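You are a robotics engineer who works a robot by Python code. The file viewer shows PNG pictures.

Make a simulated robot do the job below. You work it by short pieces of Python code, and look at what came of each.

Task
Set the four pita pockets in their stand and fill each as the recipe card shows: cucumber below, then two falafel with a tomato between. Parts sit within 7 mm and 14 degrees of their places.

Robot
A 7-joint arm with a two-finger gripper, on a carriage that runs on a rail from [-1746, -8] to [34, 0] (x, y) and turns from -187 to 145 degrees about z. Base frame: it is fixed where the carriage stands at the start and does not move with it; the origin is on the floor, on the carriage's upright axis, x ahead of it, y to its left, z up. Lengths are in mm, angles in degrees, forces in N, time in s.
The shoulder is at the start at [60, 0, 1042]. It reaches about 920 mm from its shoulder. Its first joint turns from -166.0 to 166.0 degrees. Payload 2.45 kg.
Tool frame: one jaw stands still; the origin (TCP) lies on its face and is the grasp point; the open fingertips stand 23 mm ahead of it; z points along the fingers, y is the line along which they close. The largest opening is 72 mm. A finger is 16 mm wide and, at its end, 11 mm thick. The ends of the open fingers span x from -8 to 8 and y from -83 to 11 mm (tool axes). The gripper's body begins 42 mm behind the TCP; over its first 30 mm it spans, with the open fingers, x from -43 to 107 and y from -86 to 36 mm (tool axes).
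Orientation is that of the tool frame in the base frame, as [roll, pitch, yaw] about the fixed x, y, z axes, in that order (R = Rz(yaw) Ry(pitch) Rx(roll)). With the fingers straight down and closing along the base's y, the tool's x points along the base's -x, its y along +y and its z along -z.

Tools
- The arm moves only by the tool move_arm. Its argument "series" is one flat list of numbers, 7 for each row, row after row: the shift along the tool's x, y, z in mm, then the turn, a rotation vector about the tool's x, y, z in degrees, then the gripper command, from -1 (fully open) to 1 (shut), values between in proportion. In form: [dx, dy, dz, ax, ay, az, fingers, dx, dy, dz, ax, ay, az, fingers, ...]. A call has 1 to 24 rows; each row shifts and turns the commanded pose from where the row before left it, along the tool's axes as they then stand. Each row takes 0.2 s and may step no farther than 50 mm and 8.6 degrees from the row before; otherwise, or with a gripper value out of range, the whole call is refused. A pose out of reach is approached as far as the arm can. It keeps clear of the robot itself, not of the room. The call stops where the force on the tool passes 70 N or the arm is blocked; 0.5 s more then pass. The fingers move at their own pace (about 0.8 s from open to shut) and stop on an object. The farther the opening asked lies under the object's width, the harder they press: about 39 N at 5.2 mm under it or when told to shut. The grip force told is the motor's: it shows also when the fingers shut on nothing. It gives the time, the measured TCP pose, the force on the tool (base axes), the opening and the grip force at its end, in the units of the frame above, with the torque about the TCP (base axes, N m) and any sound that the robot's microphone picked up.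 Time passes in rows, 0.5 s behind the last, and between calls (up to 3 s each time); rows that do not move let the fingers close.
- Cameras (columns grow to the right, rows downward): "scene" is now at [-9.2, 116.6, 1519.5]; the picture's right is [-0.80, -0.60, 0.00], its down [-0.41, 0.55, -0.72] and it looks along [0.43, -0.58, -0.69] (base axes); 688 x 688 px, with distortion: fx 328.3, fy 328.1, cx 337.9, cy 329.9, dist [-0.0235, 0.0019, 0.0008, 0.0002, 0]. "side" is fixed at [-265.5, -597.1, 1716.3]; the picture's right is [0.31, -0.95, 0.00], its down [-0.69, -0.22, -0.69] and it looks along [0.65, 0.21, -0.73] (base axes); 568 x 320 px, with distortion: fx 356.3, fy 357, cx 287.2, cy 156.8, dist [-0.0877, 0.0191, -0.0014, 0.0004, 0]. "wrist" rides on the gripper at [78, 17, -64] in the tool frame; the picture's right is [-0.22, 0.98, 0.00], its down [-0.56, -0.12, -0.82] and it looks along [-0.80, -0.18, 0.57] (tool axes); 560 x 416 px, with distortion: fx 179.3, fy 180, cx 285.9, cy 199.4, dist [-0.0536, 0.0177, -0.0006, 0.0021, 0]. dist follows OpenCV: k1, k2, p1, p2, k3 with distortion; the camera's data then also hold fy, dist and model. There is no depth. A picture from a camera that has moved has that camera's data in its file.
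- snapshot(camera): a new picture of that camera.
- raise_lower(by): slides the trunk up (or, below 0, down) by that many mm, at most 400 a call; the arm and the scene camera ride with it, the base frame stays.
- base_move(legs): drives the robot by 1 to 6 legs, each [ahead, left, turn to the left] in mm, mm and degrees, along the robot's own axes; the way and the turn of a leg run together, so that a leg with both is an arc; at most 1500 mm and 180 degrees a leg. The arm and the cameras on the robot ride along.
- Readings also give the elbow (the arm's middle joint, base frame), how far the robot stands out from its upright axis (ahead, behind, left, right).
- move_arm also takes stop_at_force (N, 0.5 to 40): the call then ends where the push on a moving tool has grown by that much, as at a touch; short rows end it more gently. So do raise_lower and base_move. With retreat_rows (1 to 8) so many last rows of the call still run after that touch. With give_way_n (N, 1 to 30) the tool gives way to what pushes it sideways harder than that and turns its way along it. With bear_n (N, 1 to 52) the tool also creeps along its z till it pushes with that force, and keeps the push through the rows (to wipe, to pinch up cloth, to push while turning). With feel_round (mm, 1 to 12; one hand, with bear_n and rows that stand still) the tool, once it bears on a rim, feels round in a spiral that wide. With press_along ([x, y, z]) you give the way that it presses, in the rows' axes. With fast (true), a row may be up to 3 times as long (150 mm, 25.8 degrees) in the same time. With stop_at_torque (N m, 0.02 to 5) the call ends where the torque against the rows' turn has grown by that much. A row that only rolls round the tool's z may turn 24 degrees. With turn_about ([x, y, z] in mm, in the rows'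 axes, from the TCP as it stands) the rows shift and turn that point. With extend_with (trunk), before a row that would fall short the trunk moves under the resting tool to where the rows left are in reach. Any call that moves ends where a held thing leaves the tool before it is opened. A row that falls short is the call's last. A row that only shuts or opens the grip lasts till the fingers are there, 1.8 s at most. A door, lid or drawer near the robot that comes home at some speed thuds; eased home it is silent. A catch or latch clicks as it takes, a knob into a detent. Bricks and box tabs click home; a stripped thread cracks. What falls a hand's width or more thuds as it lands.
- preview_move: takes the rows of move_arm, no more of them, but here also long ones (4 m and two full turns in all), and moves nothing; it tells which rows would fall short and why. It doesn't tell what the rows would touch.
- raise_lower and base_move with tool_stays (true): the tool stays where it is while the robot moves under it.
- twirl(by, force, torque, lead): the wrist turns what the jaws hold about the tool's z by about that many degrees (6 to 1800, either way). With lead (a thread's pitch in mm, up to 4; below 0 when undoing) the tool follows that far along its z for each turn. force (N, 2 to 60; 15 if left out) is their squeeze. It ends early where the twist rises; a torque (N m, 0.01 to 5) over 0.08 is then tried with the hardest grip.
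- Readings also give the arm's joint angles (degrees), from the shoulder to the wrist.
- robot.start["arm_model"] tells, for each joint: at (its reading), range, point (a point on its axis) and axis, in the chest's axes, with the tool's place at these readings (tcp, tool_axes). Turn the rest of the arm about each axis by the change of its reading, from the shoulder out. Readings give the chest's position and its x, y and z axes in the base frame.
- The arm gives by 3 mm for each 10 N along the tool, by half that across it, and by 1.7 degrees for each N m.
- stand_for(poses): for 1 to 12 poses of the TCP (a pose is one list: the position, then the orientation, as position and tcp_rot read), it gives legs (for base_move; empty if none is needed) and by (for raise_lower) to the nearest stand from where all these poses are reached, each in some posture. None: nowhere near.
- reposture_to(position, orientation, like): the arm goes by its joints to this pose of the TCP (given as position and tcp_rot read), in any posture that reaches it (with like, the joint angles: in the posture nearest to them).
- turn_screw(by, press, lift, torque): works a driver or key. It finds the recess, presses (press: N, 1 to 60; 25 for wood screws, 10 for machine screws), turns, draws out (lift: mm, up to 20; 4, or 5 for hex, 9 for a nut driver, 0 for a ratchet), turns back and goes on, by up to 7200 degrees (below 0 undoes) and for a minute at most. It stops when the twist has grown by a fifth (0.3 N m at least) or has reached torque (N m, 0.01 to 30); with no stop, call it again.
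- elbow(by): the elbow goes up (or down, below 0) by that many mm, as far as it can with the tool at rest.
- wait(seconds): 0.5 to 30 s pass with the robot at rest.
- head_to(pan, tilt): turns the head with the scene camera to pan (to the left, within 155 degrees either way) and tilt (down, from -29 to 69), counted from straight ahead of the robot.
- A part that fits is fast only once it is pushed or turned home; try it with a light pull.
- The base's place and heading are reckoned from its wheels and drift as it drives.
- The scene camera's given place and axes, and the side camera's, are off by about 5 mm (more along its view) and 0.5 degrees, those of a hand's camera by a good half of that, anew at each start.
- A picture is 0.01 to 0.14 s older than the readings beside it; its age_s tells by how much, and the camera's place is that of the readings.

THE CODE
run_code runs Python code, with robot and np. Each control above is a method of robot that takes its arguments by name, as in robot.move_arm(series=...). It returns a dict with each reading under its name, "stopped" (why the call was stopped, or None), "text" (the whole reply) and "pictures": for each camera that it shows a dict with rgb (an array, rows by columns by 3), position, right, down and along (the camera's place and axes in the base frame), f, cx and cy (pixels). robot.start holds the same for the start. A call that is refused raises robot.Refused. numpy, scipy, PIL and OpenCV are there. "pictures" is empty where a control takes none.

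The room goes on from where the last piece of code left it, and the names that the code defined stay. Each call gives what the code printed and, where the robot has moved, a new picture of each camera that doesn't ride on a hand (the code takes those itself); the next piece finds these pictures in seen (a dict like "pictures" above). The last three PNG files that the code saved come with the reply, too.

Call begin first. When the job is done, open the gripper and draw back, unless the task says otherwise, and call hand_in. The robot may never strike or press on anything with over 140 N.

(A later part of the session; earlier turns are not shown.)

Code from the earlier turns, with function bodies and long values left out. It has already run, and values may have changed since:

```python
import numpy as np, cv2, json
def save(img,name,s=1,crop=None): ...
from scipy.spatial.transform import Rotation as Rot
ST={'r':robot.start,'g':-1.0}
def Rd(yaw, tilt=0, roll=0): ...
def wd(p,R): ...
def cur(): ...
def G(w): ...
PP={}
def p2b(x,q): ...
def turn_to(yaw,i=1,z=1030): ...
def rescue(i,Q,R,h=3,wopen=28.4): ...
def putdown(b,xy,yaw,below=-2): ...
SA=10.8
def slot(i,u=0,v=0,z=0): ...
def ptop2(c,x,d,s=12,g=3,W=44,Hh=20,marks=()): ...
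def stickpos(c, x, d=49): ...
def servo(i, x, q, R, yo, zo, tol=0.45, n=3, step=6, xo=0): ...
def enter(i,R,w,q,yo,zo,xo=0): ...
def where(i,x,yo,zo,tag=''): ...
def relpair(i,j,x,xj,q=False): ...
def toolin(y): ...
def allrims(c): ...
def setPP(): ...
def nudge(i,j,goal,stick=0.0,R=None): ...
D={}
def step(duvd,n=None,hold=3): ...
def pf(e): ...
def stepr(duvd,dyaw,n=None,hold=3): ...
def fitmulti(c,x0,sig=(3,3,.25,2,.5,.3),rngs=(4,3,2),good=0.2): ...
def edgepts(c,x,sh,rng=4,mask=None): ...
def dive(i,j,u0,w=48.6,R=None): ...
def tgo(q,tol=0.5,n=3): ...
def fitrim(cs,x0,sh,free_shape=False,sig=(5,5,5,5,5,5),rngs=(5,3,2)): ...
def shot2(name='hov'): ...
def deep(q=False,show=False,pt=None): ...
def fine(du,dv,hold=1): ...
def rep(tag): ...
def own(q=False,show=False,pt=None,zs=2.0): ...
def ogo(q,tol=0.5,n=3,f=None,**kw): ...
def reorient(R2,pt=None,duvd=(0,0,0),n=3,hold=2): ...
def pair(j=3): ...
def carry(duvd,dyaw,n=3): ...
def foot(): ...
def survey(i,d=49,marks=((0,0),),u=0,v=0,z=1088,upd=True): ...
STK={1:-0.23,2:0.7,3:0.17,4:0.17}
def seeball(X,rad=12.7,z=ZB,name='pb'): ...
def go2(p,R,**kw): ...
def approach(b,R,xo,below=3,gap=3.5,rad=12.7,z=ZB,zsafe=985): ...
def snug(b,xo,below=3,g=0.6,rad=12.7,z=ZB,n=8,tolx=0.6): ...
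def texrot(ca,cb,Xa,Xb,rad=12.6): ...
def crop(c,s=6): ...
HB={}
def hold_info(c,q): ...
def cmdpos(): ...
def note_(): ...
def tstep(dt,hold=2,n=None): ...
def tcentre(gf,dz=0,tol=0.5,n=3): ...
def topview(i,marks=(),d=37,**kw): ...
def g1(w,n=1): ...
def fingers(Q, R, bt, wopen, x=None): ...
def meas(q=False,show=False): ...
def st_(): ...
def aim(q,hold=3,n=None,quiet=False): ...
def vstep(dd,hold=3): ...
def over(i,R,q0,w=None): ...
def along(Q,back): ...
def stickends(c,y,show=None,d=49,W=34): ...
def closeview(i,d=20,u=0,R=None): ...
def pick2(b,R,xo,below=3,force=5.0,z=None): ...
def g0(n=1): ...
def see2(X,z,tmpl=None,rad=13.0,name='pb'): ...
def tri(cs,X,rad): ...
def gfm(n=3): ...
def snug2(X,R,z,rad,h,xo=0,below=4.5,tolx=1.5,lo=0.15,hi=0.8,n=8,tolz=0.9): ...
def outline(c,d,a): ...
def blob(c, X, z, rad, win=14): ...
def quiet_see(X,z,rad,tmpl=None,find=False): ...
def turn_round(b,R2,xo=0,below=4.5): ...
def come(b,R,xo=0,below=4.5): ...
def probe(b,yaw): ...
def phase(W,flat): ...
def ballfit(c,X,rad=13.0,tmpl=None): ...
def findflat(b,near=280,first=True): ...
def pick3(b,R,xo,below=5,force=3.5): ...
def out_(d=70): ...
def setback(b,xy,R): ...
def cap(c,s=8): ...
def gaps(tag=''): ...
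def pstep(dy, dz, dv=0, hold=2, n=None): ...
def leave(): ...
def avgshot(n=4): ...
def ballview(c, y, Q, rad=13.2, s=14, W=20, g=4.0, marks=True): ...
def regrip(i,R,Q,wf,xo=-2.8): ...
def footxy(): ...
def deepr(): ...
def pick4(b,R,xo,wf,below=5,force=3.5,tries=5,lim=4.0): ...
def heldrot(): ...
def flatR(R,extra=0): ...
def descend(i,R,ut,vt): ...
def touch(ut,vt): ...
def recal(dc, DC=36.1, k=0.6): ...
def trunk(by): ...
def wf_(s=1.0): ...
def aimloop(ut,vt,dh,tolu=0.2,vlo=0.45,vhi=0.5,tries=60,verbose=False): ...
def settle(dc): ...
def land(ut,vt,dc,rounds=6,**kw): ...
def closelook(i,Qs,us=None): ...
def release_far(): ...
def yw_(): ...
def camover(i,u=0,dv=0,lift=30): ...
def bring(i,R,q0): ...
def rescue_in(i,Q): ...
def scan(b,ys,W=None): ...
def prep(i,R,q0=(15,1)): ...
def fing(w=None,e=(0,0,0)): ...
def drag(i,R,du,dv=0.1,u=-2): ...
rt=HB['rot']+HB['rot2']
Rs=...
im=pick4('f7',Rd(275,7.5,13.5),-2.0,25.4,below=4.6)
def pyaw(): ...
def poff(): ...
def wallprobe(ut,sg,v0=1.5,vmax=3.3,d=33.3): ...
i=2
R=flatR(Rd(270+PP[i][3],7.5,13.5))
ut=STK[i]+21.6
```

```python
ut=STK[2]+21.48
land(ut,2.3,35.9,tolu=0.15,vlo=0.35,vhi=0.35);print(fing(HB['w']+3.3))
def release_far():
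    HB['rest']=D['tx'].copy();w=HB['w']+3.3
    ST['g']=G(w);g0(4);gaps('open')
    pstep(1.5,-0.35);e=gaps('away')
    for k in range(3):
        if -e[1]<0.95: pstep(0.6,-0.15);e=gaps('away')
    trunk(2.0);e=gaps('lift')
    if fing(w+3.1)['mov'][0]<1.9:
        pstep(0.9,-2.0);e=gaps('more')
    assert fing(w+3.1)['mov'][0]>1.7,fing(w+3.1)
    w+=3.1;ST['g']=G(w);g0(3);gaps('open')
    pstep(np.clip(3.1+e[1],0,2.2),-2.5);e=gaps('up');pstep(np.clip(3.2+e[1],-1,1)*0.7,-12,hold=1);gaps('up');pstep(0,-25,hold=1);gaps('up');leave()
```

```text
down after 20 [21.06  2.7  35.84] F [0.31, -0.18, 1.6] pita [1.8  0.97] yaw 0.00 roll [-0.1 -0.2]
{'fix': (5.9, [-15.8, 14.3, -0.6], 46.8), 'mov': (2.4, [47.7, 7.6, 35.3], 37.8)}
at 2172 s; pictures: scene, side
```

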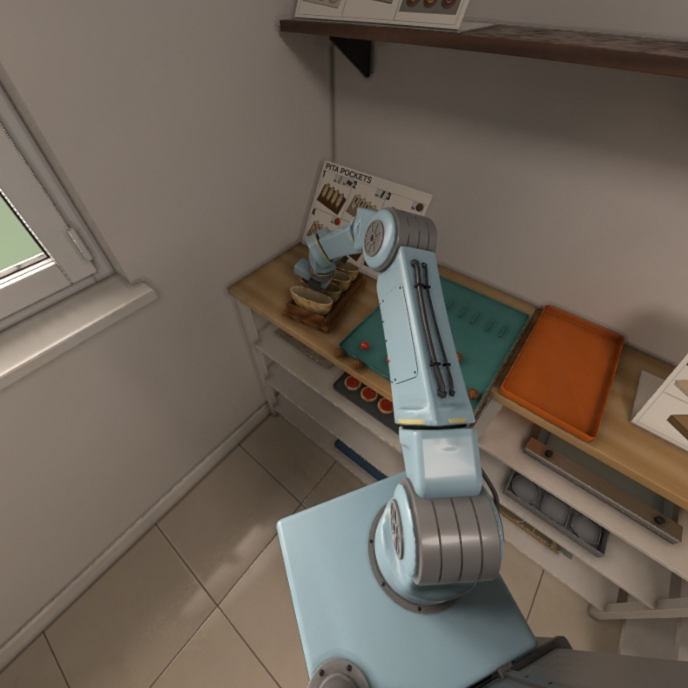

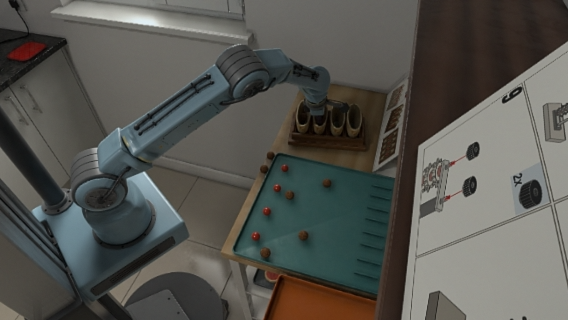

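```python
release_far()
c,y=camover(2,u=10,dv=-16,lift=24);print(stickends(c,y)[0]);save(ptop2(c,y,36.0,marks=[(21.0,2.7,13.2)]),'a.png');print(ST['r']['trunk travel left (down, up)'])
```

```text
open gap fixed 0.25 moving 3.05  x 0.08 z -1.05 F [-0.1, -0.27, 0.47] pita [1.82 1.  ] yaw 0.08 roll [-0.3 -0.2]
  away gap fixed 0.94 moving 2.36  x -0.44 z -0.80 F [0.09, -0.24, -0.07] pita [1.76 1.04] yaw 0.02 roll [-0.1 -0.2]
  away gap fixed 0.92 moving 2.38  x -0.46 z -0.78 F [-0.04, -0.14, -0.02] pita [1.73 1.03] yaw -0.03 roll [-0.1 -0.2]
  away gap fixed 2.38 moving 0.92  x -0.05 z -0.37 F [-0.01, -0.18, -0.26] pita [1.8  0.97] yaw 0.04 roll [-0.2 -0.2]
  lift gap fixed 1.74 moving 1.56  x -0.43 z 1.72 F [0, 0, 0] pita [1.76 1.  ] yaw 0.01 roll [-0.2 -0.2]
  open gap fixed 1.69 moving 4.71  x -0.51 z 1.68 F [-0.22, 0.08, -0.13] pita [1.79 1.05] yaw -0.04 roll [-0.1 -0.2]
  up gap fixed 2.54 moving 3.86  x -0.43 z 4.29 F [-0.08, 0.05, -0.04] pita [1.77 1.04] yaw -0.03 roll [-0.1 -0.2]
  up gap fixed 2.60 moving 3.80  x -2.30 z 15.91 F [0, 0, 0] pita [1.77 1.02] yaw 0.04 roll [-0.3 -0.2]
  up gap fixed 4.15 moving 2.25  x -5.21 z 39.94 F [0, 0, 0] pita [1.9  0.92] yaw 0.10 roll [-0.4 -0.2]
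fit 0.12 45 [   9.4  -18.1 -111.1]
[-23.4   7.4  -8. ]
[-584.0, 6.0]
at 2184 s; pictures: scene, side, a.png
```

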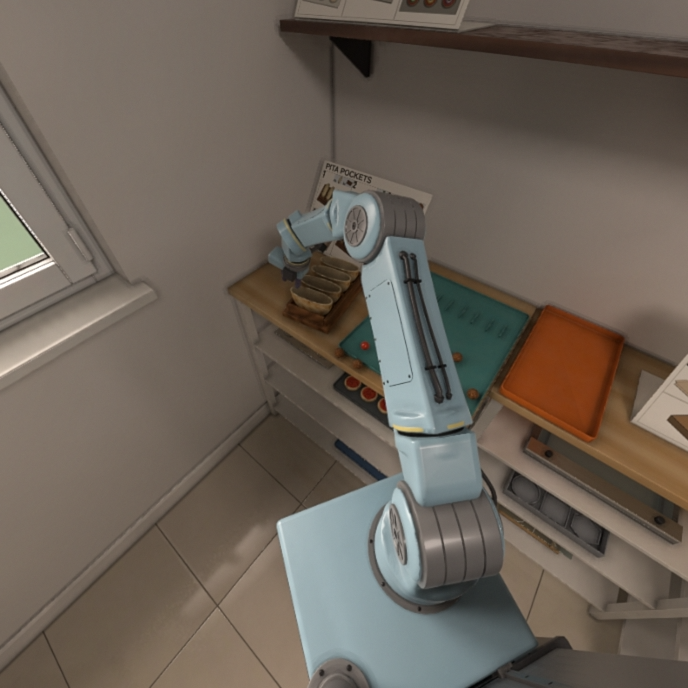

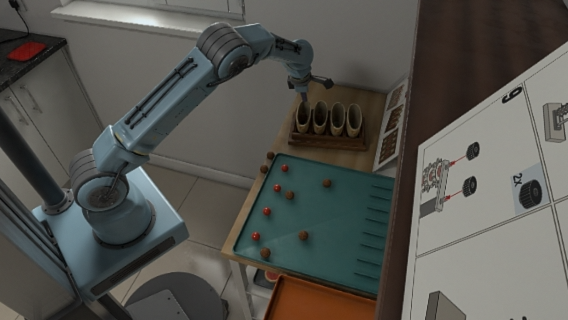

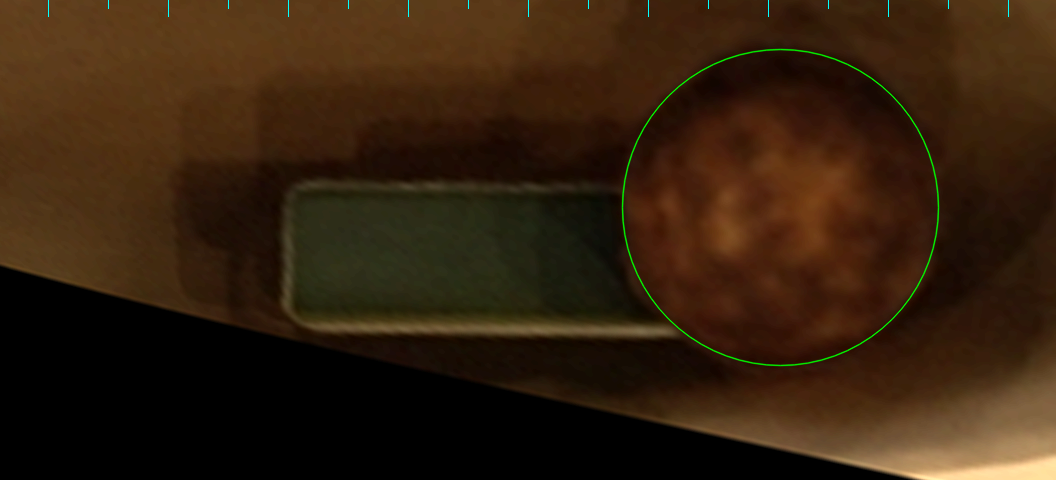

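```python
FAR={1:np.array([19.9,2.3]),2:np.array([21.1,2.9])}
def totray():
    p,R=cur();go2([p[0],p[1],max(p[2],1015)],R);go2([500,-420,1015],R)
totray()
ph,e,W=findflat('f6',near=230);print(ph,e,W)
```

```text
  yaw 200 width 23.93 before [  1.2 -13.5  20. ] after [  1.4 -12.3  20. ]
  yaw 215 width 24.96 before [  0.3 -13.8  20.2] after [  0.2 -13.2  20.2]
  yaw 230 width 24.97 before [  0.  -13.9  19.5] after [ -0.2 -13.4  19.5]
  yaw 202.5 width 24.07 before [  0.2 -13.5  20.3] after [  0.2 -12.3  20.3]
f6 flats at 22.5 0.22 -> 18.25 0.2
18.25 0.20478052981669015 {200: np.float64(23.93), 215: np.float64(24.96), 230: np.float64(24.973333333333333), np.float64(202.51): np.float64(24.066666666666666)}
at 2217 s; pictures: scene, side
```

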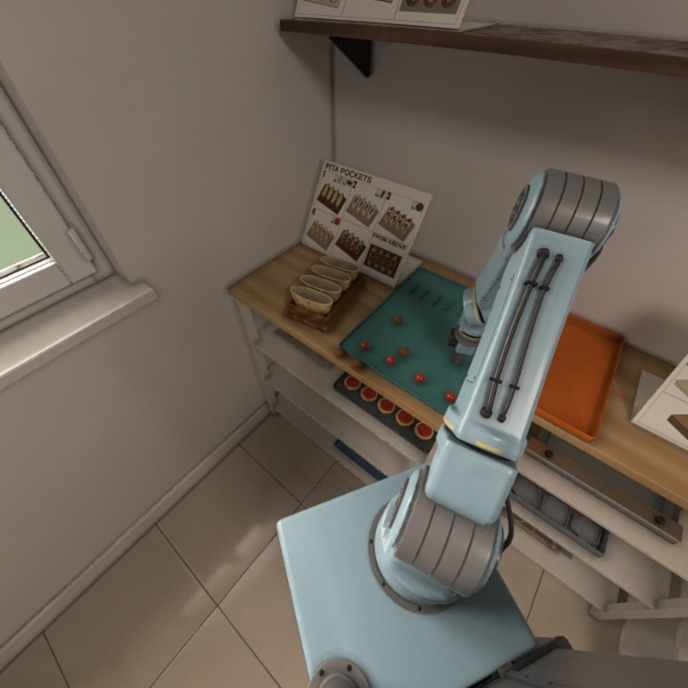

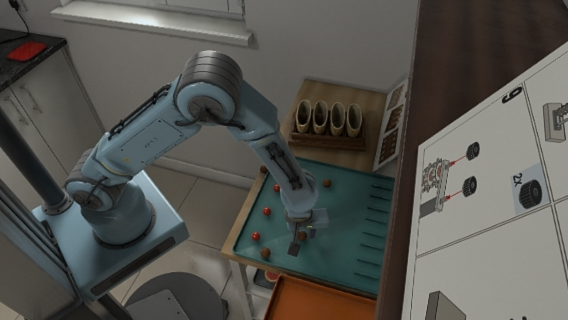

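```python
W=scan('f6',(196,189),W);ph,e=phase(W,23.6);print(ph,e)
yf=ph+45*np.round((198-ph)/45)
im=pick4('f6',Rd(yf+22.5,7.5,13.5),3.0,25.3,below=4.6);save(im,'a.png');print(HB['rot'],HB['w'])
```

```text
yaw 196 width 23.96 before [ -0.2 -13.5  19.9] after [ -0.3 -12.5  19.9]
  yaw 189 width 24.49 before [ -1.2 -13.9  20. ] after [ -1.5 -12.9  20. ]
18.0 0.27128743340956285
gf 4.8 width 25.47 before [  3.4  -13.6   19.75] [0.8 0.6 2. ] held [  2.99 -13.12  19.59] [-1.8 -0.5 -0.6]
bt [  2.99 -13.38  19.59]
[-1.8 -0.5 -0.6] 25.473333333333336
at 2237 s; pictures: scene, side, a.png
```

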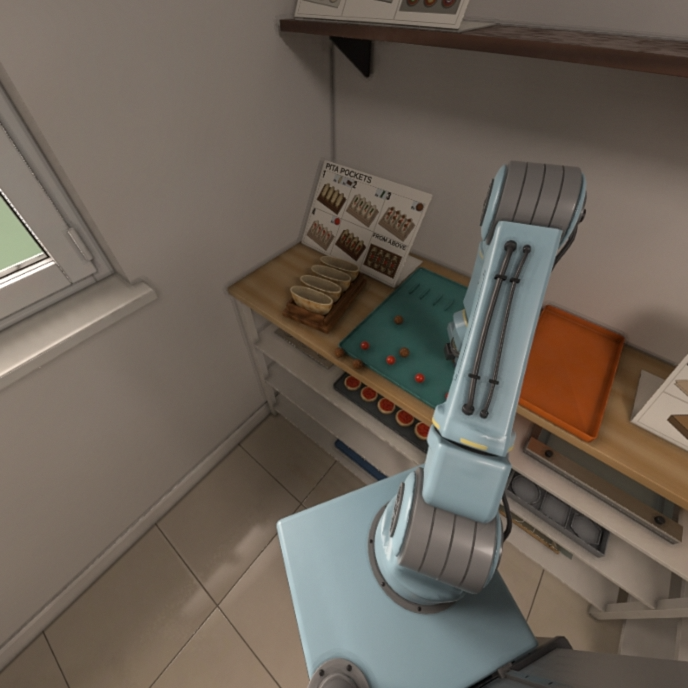

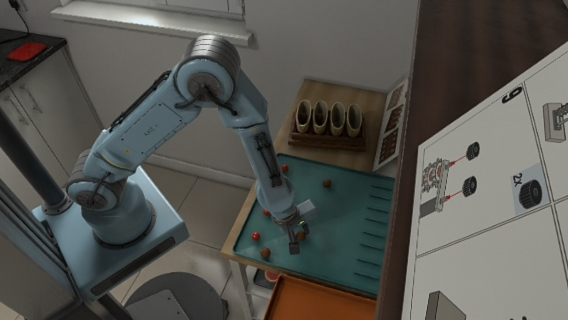

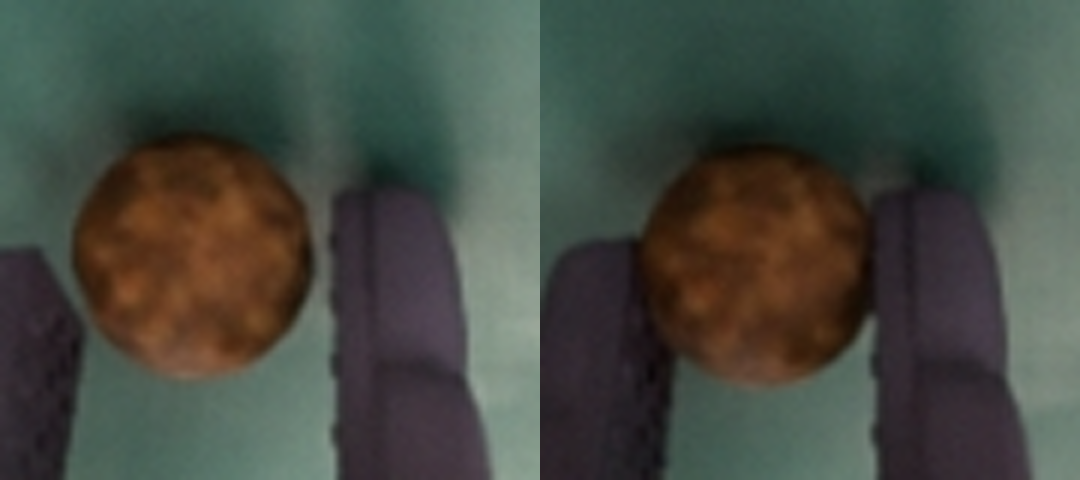

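```python
ST['g']=G(33);g0(3)
im=pick4('f6',Rd(yf+22.5,7.5,13.0),3.0,25.47,below=4.5,lim=1.3,tries=6);save(im,'a.png');print(HB['rot'],HB['w'])
```

```text
gf 2.6 width 25.35 before [  2.61 -13.87  19.91] [0.5 0.2 0. ] held [  1.77 -13.31  19.67] [-10.2   0.9  -1. ]
gf 3.1 width 25.30 before [  2.74 -13.48  20.13] [0.2 0.1 0.7] held [  2.96 -12.97  20.06] [-0.4 -0.1  0.1]
bt [  2.96 -13.28  20.06]
[-0.4 -0.1  0.1] 25.30466666666667
at 2252 s; pictures: scene, side, a.png
```

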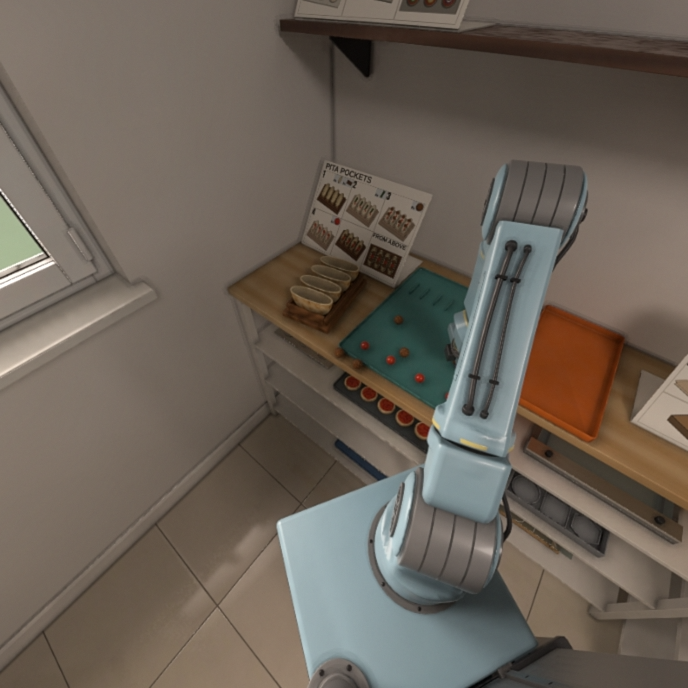

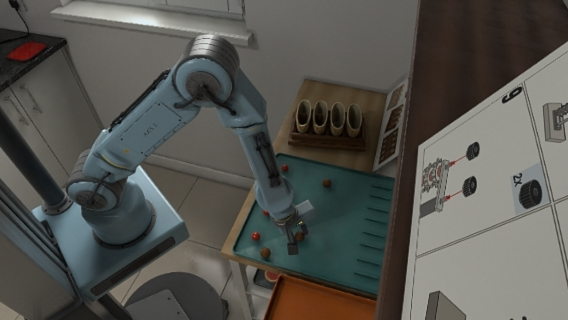

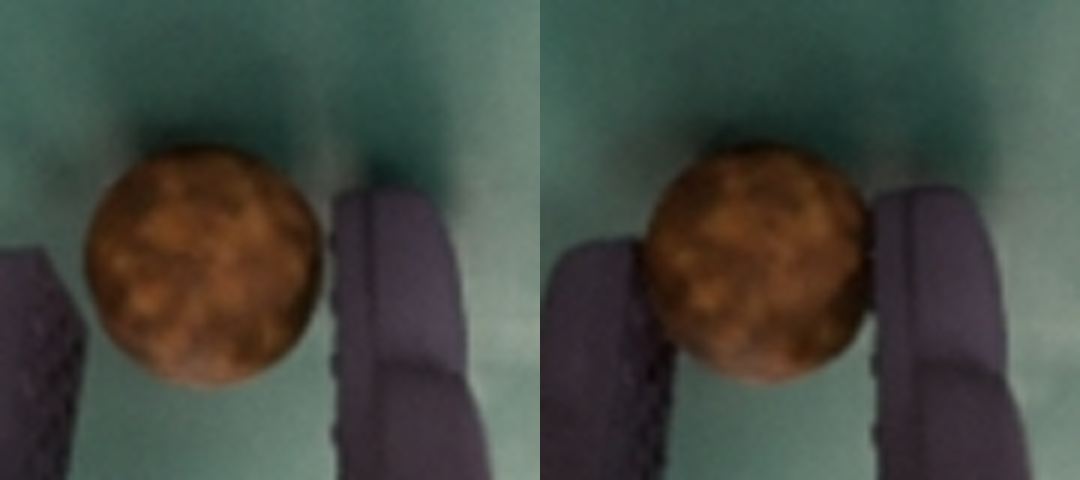

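```python
i=3;R=flatR(Rd(270+PP[i][3],7.5,13.0));c,y,e=prep(i,R);STK[i]=e[2]-0.05;ut=STK[i]+21.48
descend(i,R,ut,-1.5);vw=wallprobe(ut,-1);print(vw,fing(HB['w']+3.3,[0,0,3]))
```

```text
turn in grip (array([ 0.6, -0.5, -0.4]), 0.86) 3.1
fit 0.13 48 [   4.2  -18.9 -112.7]
stick [-23.    23.3    0.15] [ 0.2 -0.1 46.  13.8]
turn in grip (array([ 0.6, -0.7, -0.6]), 0.86) 3.3
  aim [20.71 -1.   27.  ] ball [19.48 -0.07 27.88] F [-0.04, 0.05, -0.27] pita [-0.11 -1.13] yaw 0.53 roll [-0.1 -0.1]
  aim [21.1 -1.5 31. ] ball [19.97 -1.25 31.  ] F [0.15, 0.12, 0.14] pita [-0.07 -1.13] yaw 0.53 roll [-0.  -0.1]
  aim [21.58 -1.9  33.3 ] ball [21.19 -2.39 33.21] F [-0.09, 0.73, -0.27] pita [-0.14 -1.11] yaw 0.44 roll [-0.2 -0.1]
  aim [21.58 -2.3  33.3 ] ball [20.29 -2.83 33.22] F [0.35, -0.23, 0.04] pita [-0.27 -1.11] yaw 0.43 roll [-0.1 -0.2]
  aim [21.58 -2.7  33.3 ] ball [21.22 -2.4  33.29] F [-0.2, -0.29, 0.16] pita [-0.16 -1.11] yaw 0.45 roll [-0.2 -0.2]
  aim [21.58 -3.1  33.3 ] ball [21.19 -2.37 33.29] F [0.06, 0.19, -0.24] pita [-0.09 -1.14] yaw 0.47 roll [-0.2 -0.1]
  aim [21.58 -3.5  33.3 ] ball [20.78 -3.69 32.28] F [0.17, -0.12, -0.22] pita [-0.15 -1.14] yaw 0.47 roll [ 0.  -0.1]
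no wall
None {'fix': (6.1, [-1.9, -9.7, 44.4], 46.5), 'mov': (2.3, [47.4, -8.8, 33.0], 37.5)}
at 2280 s; pictures: scene, side
```

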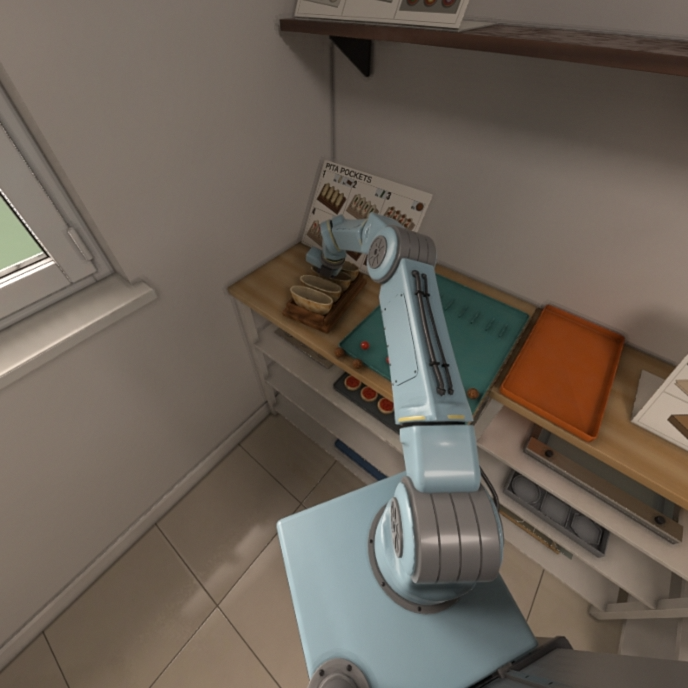

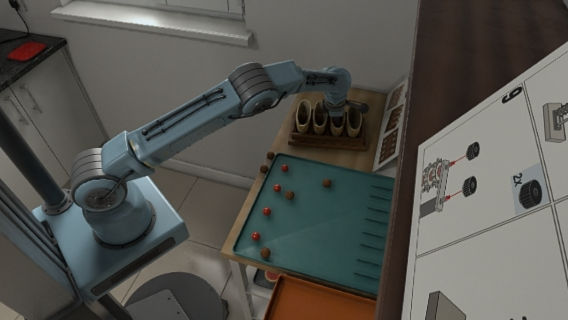

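```python
land(ut,-2.6,35.9,tolu=0.15,vlo=0.35,vhi=0.4);print(fing(HB['w']+3.3))
```

```text
down after 27 [21.46 -2.14 35.31] F [0.05, -0.05, 1.96] pita [-0.16 -1.19] yaw 0.37 roll [ 0.  -0.2]
{'fix': (6.2, [-15.8, 13.9, -0.8], 46.6), 'mov': (1.4, [48.2, 8.7, 34.9], 37.5)}
at 2303 s; pictures: scene, side
```

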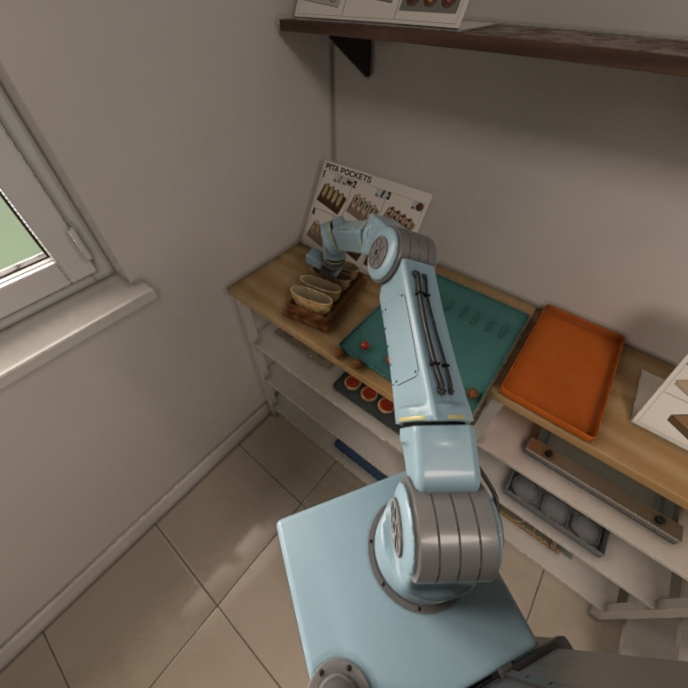

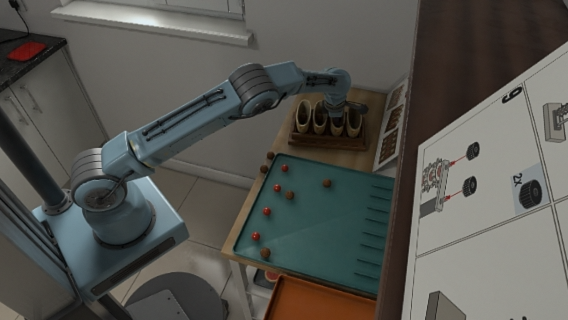

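```python
dc=recal(35.25,DC=36.0);D['ks']=[];trunk(3);meas(q=True);note_()
land(ut,-2.75,dc,tolu=0.15,vlo=0.3,vhi=0.4);print(fing(HB['w']+3.3))
```

```text
range fix [-0.43 -0.05  0.44]
down after 10 [21.44 -2.19 35.76] F [-0.12, 0.15, 1.6] pita [-0.3  -1.02] yaw 0.17 roll [-0.2 -0.3]
down after 22 [21.62 -2.42 35.84] F [0.47, -0.18, 1.79] pita [-0.13 -1.13] yaw 0.18 roll [-0.1 -0.1]
{'fix': (6.7, [-1.1, -9.2, 44.5], 46.6), 'mov': (1.6, [48.1, 8.4, 35.2], 37.6)}
at 2335 s; pictures: scene, side
```

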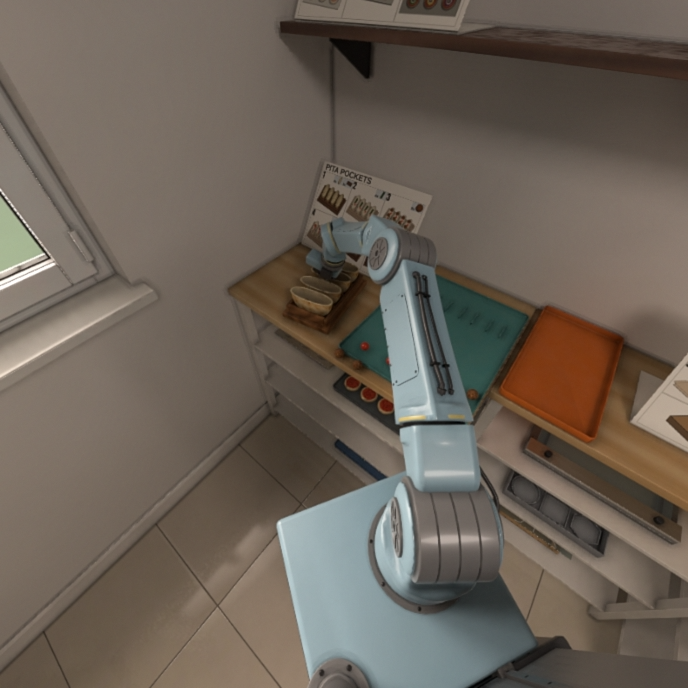

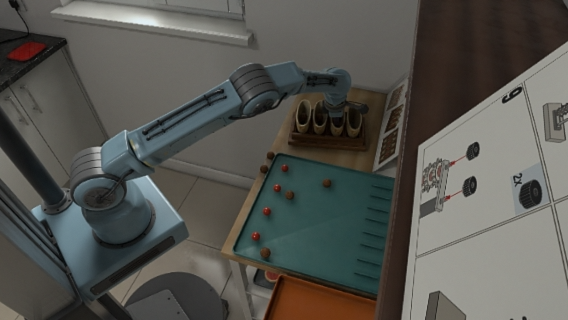

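```python
release_far()
c,y=camover(3,u=10,dv=-12,lift=24);print(stickends(c,y)[0]);save(ptop2(c,y,36.0,marks=[(21.5,-2.4,13.2)]),'a.png');print(ST['r']['trunk travel left (down, up)'])
```

```text
open gap fixed 0.15 moving 3.15  x -0.02 z -1.14 F [0.02, 0.08, 0.31] pita [-0.15 -1.04] yaw 0.31 roll [-0.2 -0.1]
  away gap fixed 1.97 moving 1.33  x 0.08 z -0.56 F [0.06, 0.22, -0.13] pita [ 0.09 -1.08] yaw 0.42 roll [-0.2  0. ]
  lift gap fixed 1.43 moving 1.87  x -0.15 z 1.58 F [0, 0, 0] pita [-0.08 -1.09] yaw 0.37 roll [-0.1 -0. ]
  more gap fixed 2.94 moving 0.36  x -1.60 z 4.02 F [-0.26, 0.2, -0.07] pita [ 0.03 -1.1 ] yaw 0.36 roll [-0.1 -0.1]
  open gap fixed 2.89 moving 3.51  x -1.55 z 3.98 F [0.38, -0.03, 0.15] pita [ 0.01 -1.07] yaw 0.37 roll [-0.1 -0.1]
  up gap fixed 3.32 moving 3.08  x -2.26 z 6.47 F [-0.1, 0.0, -0.19] pita [ 0.   -1.08] yaw 0.41 roll [-0.1 -0. ]
  up gap fixed 3.07 moving 3.33  x -3.98 z 17.88 F [0, 0, 0] pita [ 0.  -1.1] yaw 0.35 roll [-0.1 -0.1]
  up gap fixed 3.22 moving 3.18  x -5.40 z 42.16 F [0, 0, 0] pita [ 0.09 -1.15] yaw 0.46 roll [-0.4 -0. ]
fit 0.11 39 [  10.1  -11.5 -111. ]
[-23.1   7.3  -7.9]
[-586.0, 4.0]
at 2347 s; pictures: scene, side, a.png
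```

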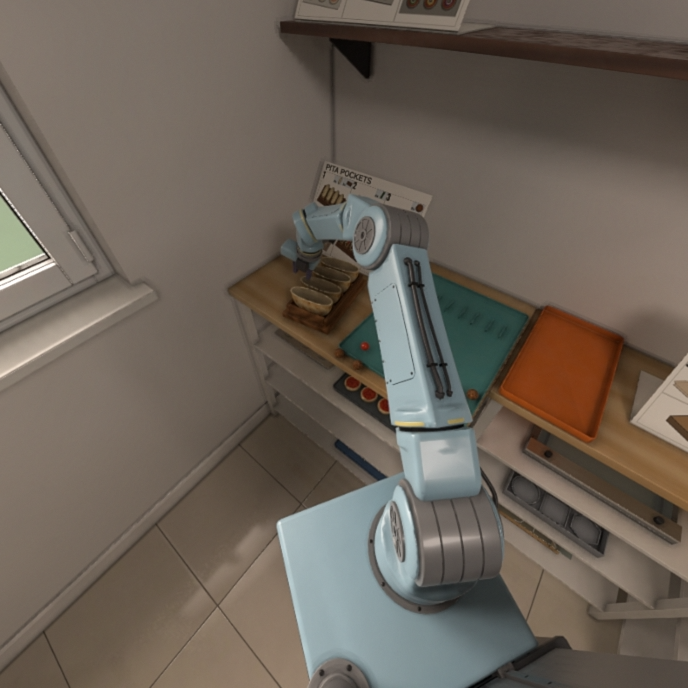

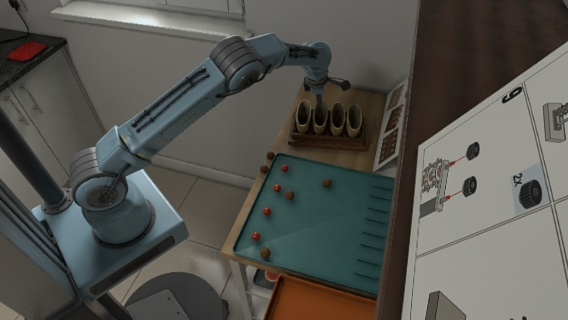

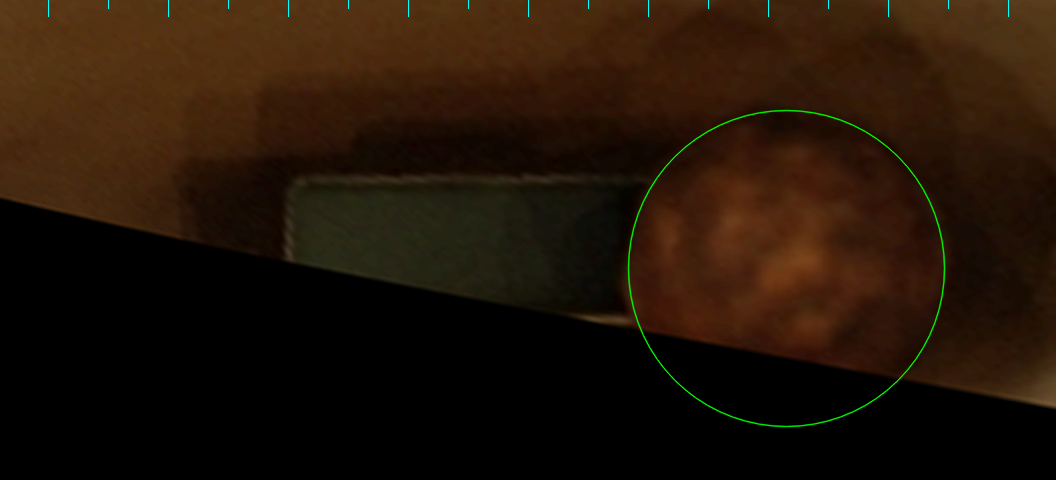

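```python
FAR[3]=np.array([21.3,-2.7]);trunk(-4);totray()
ph,e,W=findflat('f5',near=225);print(ph,e,W)
```

```text
yaw 195 width 24.88 before [  0.4 -13.1  20.2] after [  0.7 -12.8  20.2]
  yaw 210 width 23.80 before [ -0.1 -13.3  20.1] after [  0.2 -12.2  20.1]
  yaw 225 width 25.09 before [  0.4 -13.4  20.1] after [  0.4 -13.6  20.1]
  yaw 208.0 width 23.79 before [  0.6 -13.7  19.9] after [  0.6 -12.3  19.9]
f5 flats at 28.0 0.18 -> 27.0 0.18
27.0 0.18316930176433388 {195: np.float64(24.88), 210: np.float64(23.8), 225: np.float64(25.09), np.float64(208.01): np.float64(23.786666666666665)}
at 2382 s; pictures: scene, side
```

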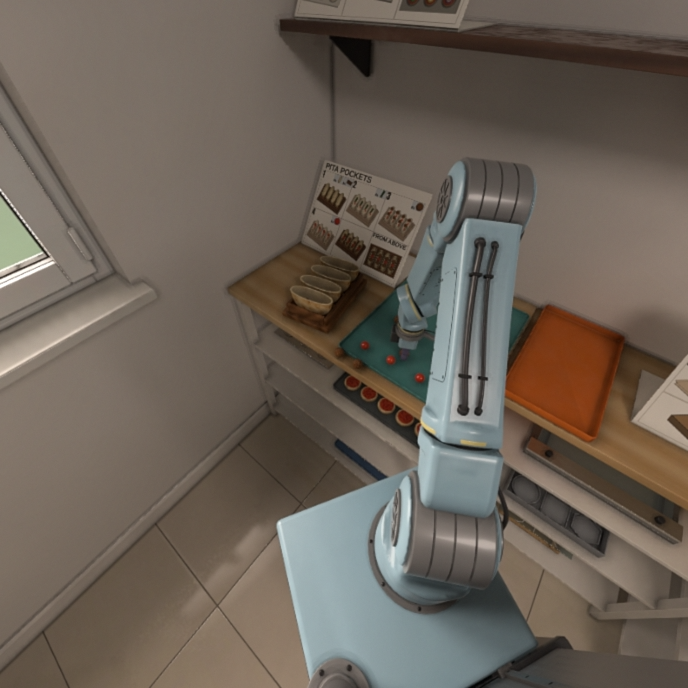

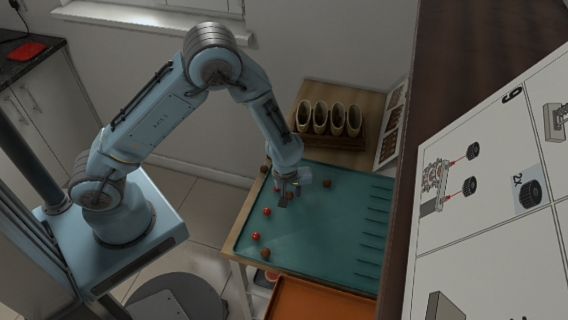

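```python
im=pick4('f5',Rd(184.5,7.5,13.5),-2.2,25.35,below=4.5,lim=1.3,tries=6);save(im,'a.png');print(HB['rot'],HB['w'])
i=4;R=flatR(Rd(270+PP[i][3],7.5,13.5));c,y,e=prep(i,R);STK[i]=e[2]-0.05;ut=STK[i]+21.48
print(wd(p2b(PP[4],[ut,2.6,36])-R@HB['bt'],R),wd(p2b(PP[4],[ut-7,2.6,-40])-R@HB['bt'],R))
```

```text
gf 5.2 width 25.58 before [ -2.02 -13.71  19.58] [-0.3 -0.   0.6] held [ -2.1  -13.25  19.36] [-1.1 -0.3 -0.2]
bt [ -2.1  -13.47  19.36]
[-1.1 -0.3 -0.2] 25.582000000000004
turn in grip (array([-0.2, -0.3, -0.2]), 0.87) 5.5
fit 0.14 48 [   1.2  -18.3 -112.2]
stick [-23.   23.4   0.2] [ 0.1 -0.3 46.2 13.8]
720.6102066947534 720.4092702920356
at 2401 s; pictures: scene, side, a.png
```

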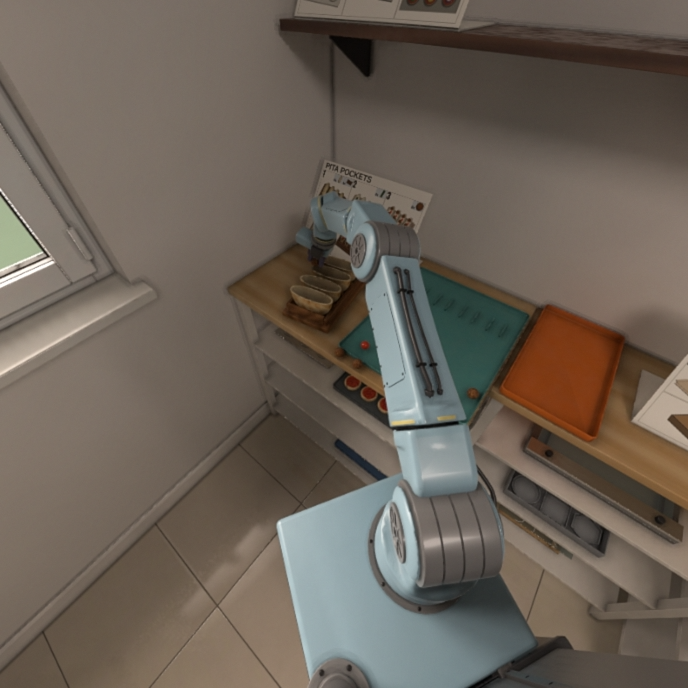

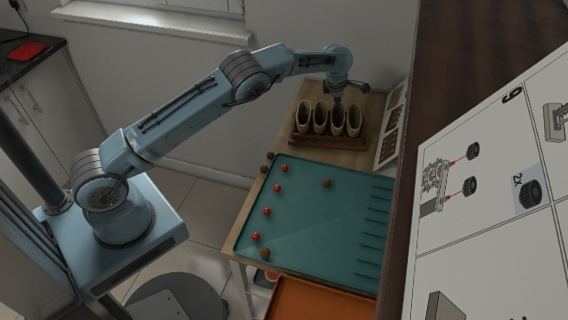

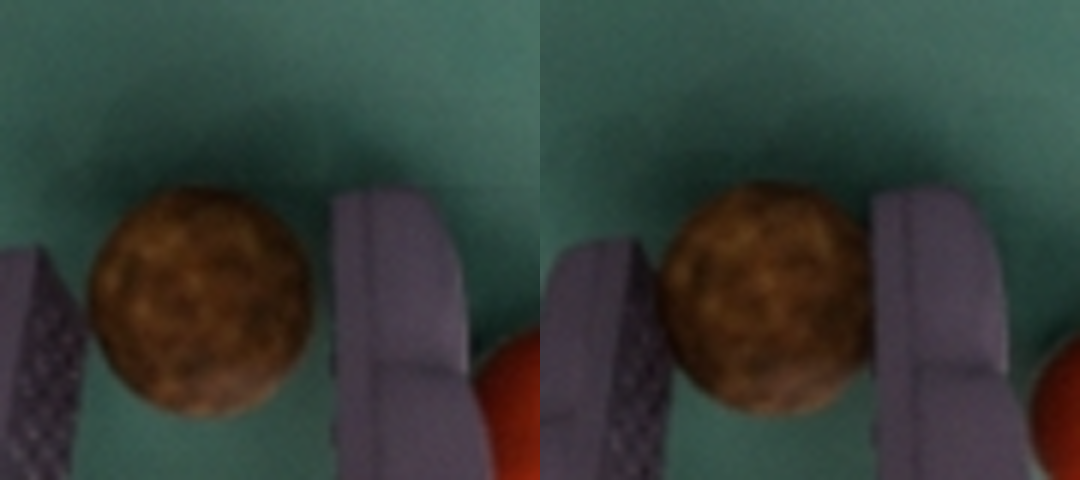

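```python
R=flatR(Rd(270+PP[i][3],7.5,13.5),extra=-0.8)
descend(i,R,ut,1.5)
for k in range(4): meas()
vw=wallprobe(ut,1,vmax=3.0);print(vw,fing(HB['w']+3.3,[0,0,3]))
```

```text
turn in grip (array([-0.4, -0.5,  0.1]), 0.85) 4.7
  aim [20.74  1.   27.  ] ball [21.02 -0.45 26.78] F [0.24, 0.23, 0.0] pita [ -0.39   2.51 945.41] yaw 0.06 roll [-0.2  0. ]
  aim [21.13  1.5  31.  ] ball [21.46  1.09 31.79] F [0.11, -0.05, -0.03] pita [ -0.5    1.81 946.37] yaw -0.03 roll [-0. -0.]
  ball [21.43  1.09 31.8 ] F [0.11, -0.05, -0.03] pita [ -0.47   1.79 946.37] yaw 0.02 roll [-0.1  0. ]
  ball [21.45  1.1  31.81] F [0.11, -0.05, -0.03] pita [ -0.49   1.78 946.39] yaw 0.02 roll [-0.1  0. ]
  ball [21.45  1.11 31.8 ] F [0.11, -0.05, -0.03] pita [ -0.49   1.78 946.38] yaw 0.00 roll [-0.1  0. ]
  ball [21.45  1.11 31.82] F [0.11, -0.05, -0.03] pita [ -0.49   1.78 946.4 ] yaw -0.01 roll [-0.1  0. ]
  aim [21.63  1.9  33.3 ] ball [21.43  1.12 34.3 ] F [-0.06, -0.12, -0.56] pita [  0.     2.26 946.71] yaw 0.05 roll [-0.2  0. ]
wall at [21.43  1.12 34.3 ] moved 0.45
0.8290753198097369 {'fix': (5.2, [-1.1, -10.3, 46.7], 48.8), 'mov': (1.4, [48.3, -8.8, 34.7], 39.4)}
at 2413 s; pictures: scene, side
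```

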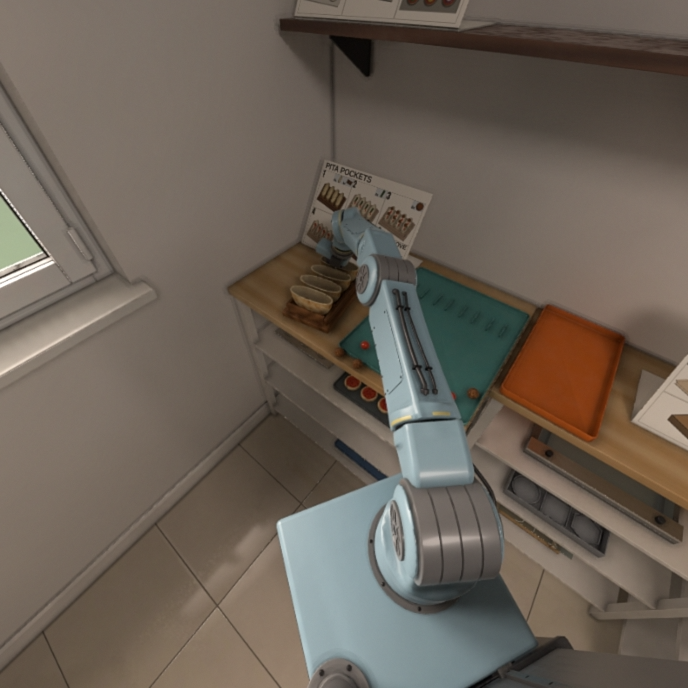

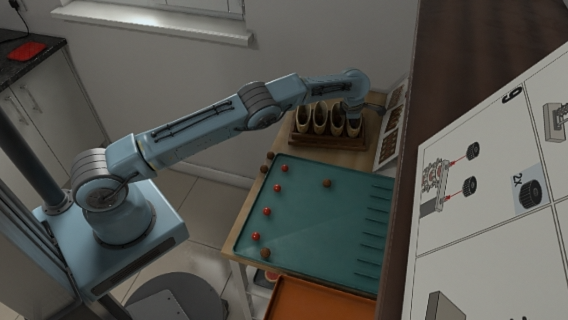

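```python
land(ut,2.4,36.0,tolu=0.15,vlo=0.35,vhi=0.4);print(fing(HB['w']+3.3));meas(show=True)
```

```text
down after 12 [21.78  2.56 35.87] F [0.09, 0.18, 0.94] pita [  0.45   1.81 946.04] yaw 0.30 roll [-0.2 -0. ]
{'fix': (6.4, [-15.8, 13.7, 0.1], 47.5), 'mov': (1.5, [48.7, 8.2, 35.2], 37.9)}
  ball [21.8   2.55 35.87] F [0.09, 0.18, 0.94] pita [  0.44   1.82 946.03] yaw 0.28 roll [-0.2 -0. ]
at 2425 s; pictures: scene, side, w.png
```

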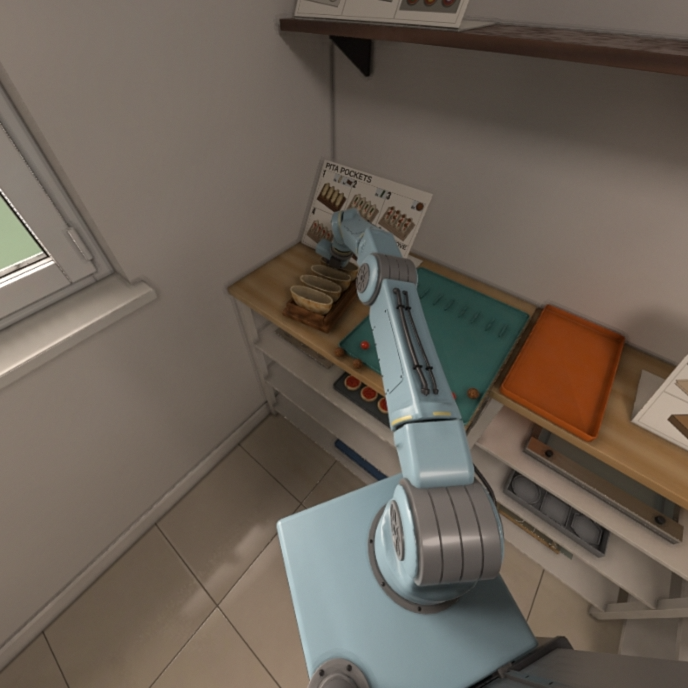

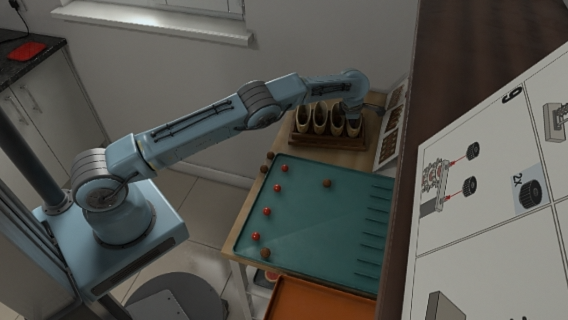

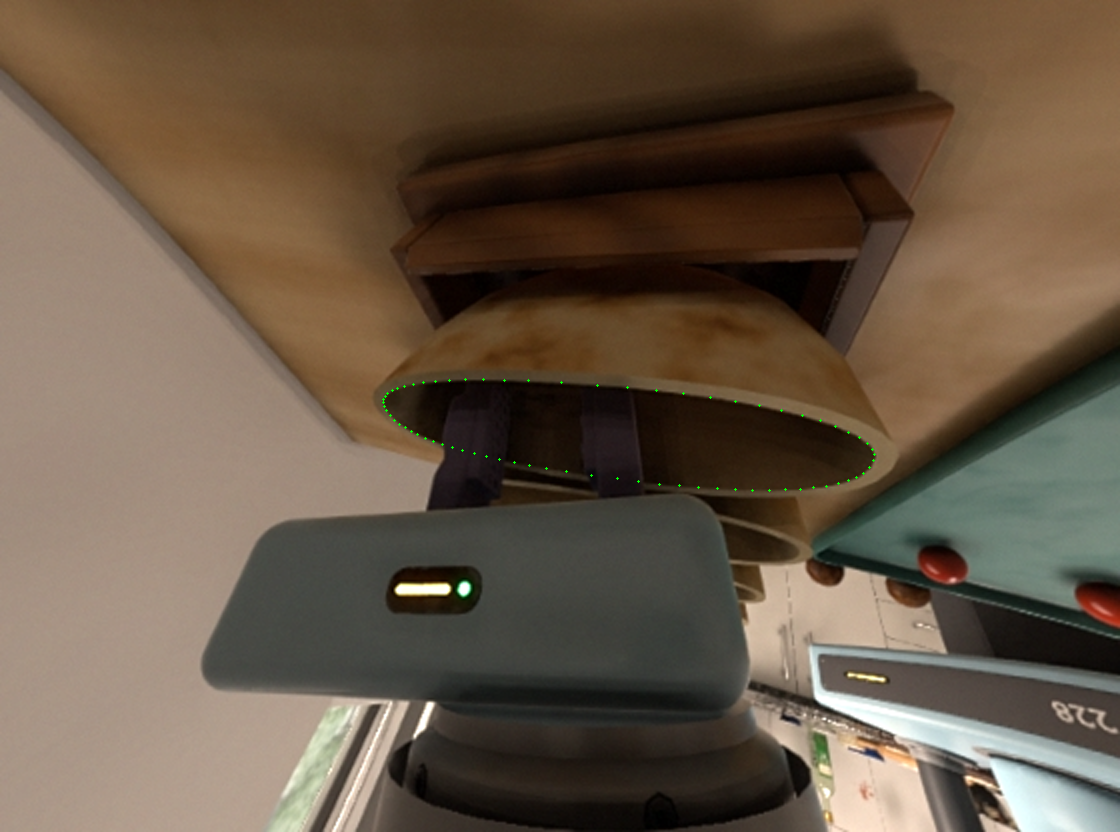

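```python
release_far()
c,y=camover(4,u=10,dv=-18,lift=24);print(stickends(c,y)[0]);save(ptop2(c,y,36.0,marks=[(21.6,2.6,13.2)]),'a.png');print(ST['r']['trunk travel left (down, up)'])
```

```text
open gap fixed 0.33 moving 2.97  x 0.29 z -0.93 F [-0.16, 0.03, -0.04] pita [  0.57   1.6  947.1 ] yaw 0.28 roll [-0.  0.]
  away gap fixed 1.74 moving 1.56  x -0.37 z -0.83 F [-0.16, -0.41, -0.5] pita [  0.43   2.23 947.22] yaw 0.30 roll [-0.   0.1]
  lift gap fixed 1.14 moving 2.16  x -0.73 z 1.41 F [0, 0, 0] pita [  0.38   2.32 946.87] yaw 0.18 roll [0. 0.]
  more gap fixed 2.09 moving 1.21  x -0.98 z 4.00 F [-0.06, 0.28, 0.1] pita [  0.6    2.24 946.3 ] yaw 0.34 roll [0. 0.]
  open gap fixed 2.06 moving 4.34  x -0.92 z 4.03 F [-0.09, 0.0, -0.29] pita [  0.58   2.19 946.27] yaw 0.30 roll [0.1 0. ]
  up gap fixed 2.61 moving 3.79  x -1.66 z 5.56 F [-0.02, 0.29, -0.26] pita [ -0.11   2.69 946.98] yaw 0.26 roll [-0.1  0.1]
  up gap fixed 2.82 moving 3.58  x -1.77 z 17.25 F [0, 0, 0] pita [ -0.36   1.26 947.22] yaw 0.26 roll [0.1 0. ]
  up gap fixed 2.75 moving 3.65  x -6.35 z 40.80 F [0, 0, 0] pita [ -0.66   2.63 948.  ] yaw 0.31 roll [-0.1 -0. ]
   err [-0.51 -2.22 -1.97] [-0.04 -0.1   0.07]
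fit 0.1 44 [  11.2  -19.9 -108.8]
[-22.8    7.7   -7.55]
[-583.0, 7.0]
at 2437 s; pictures: scene, side, a.png
```

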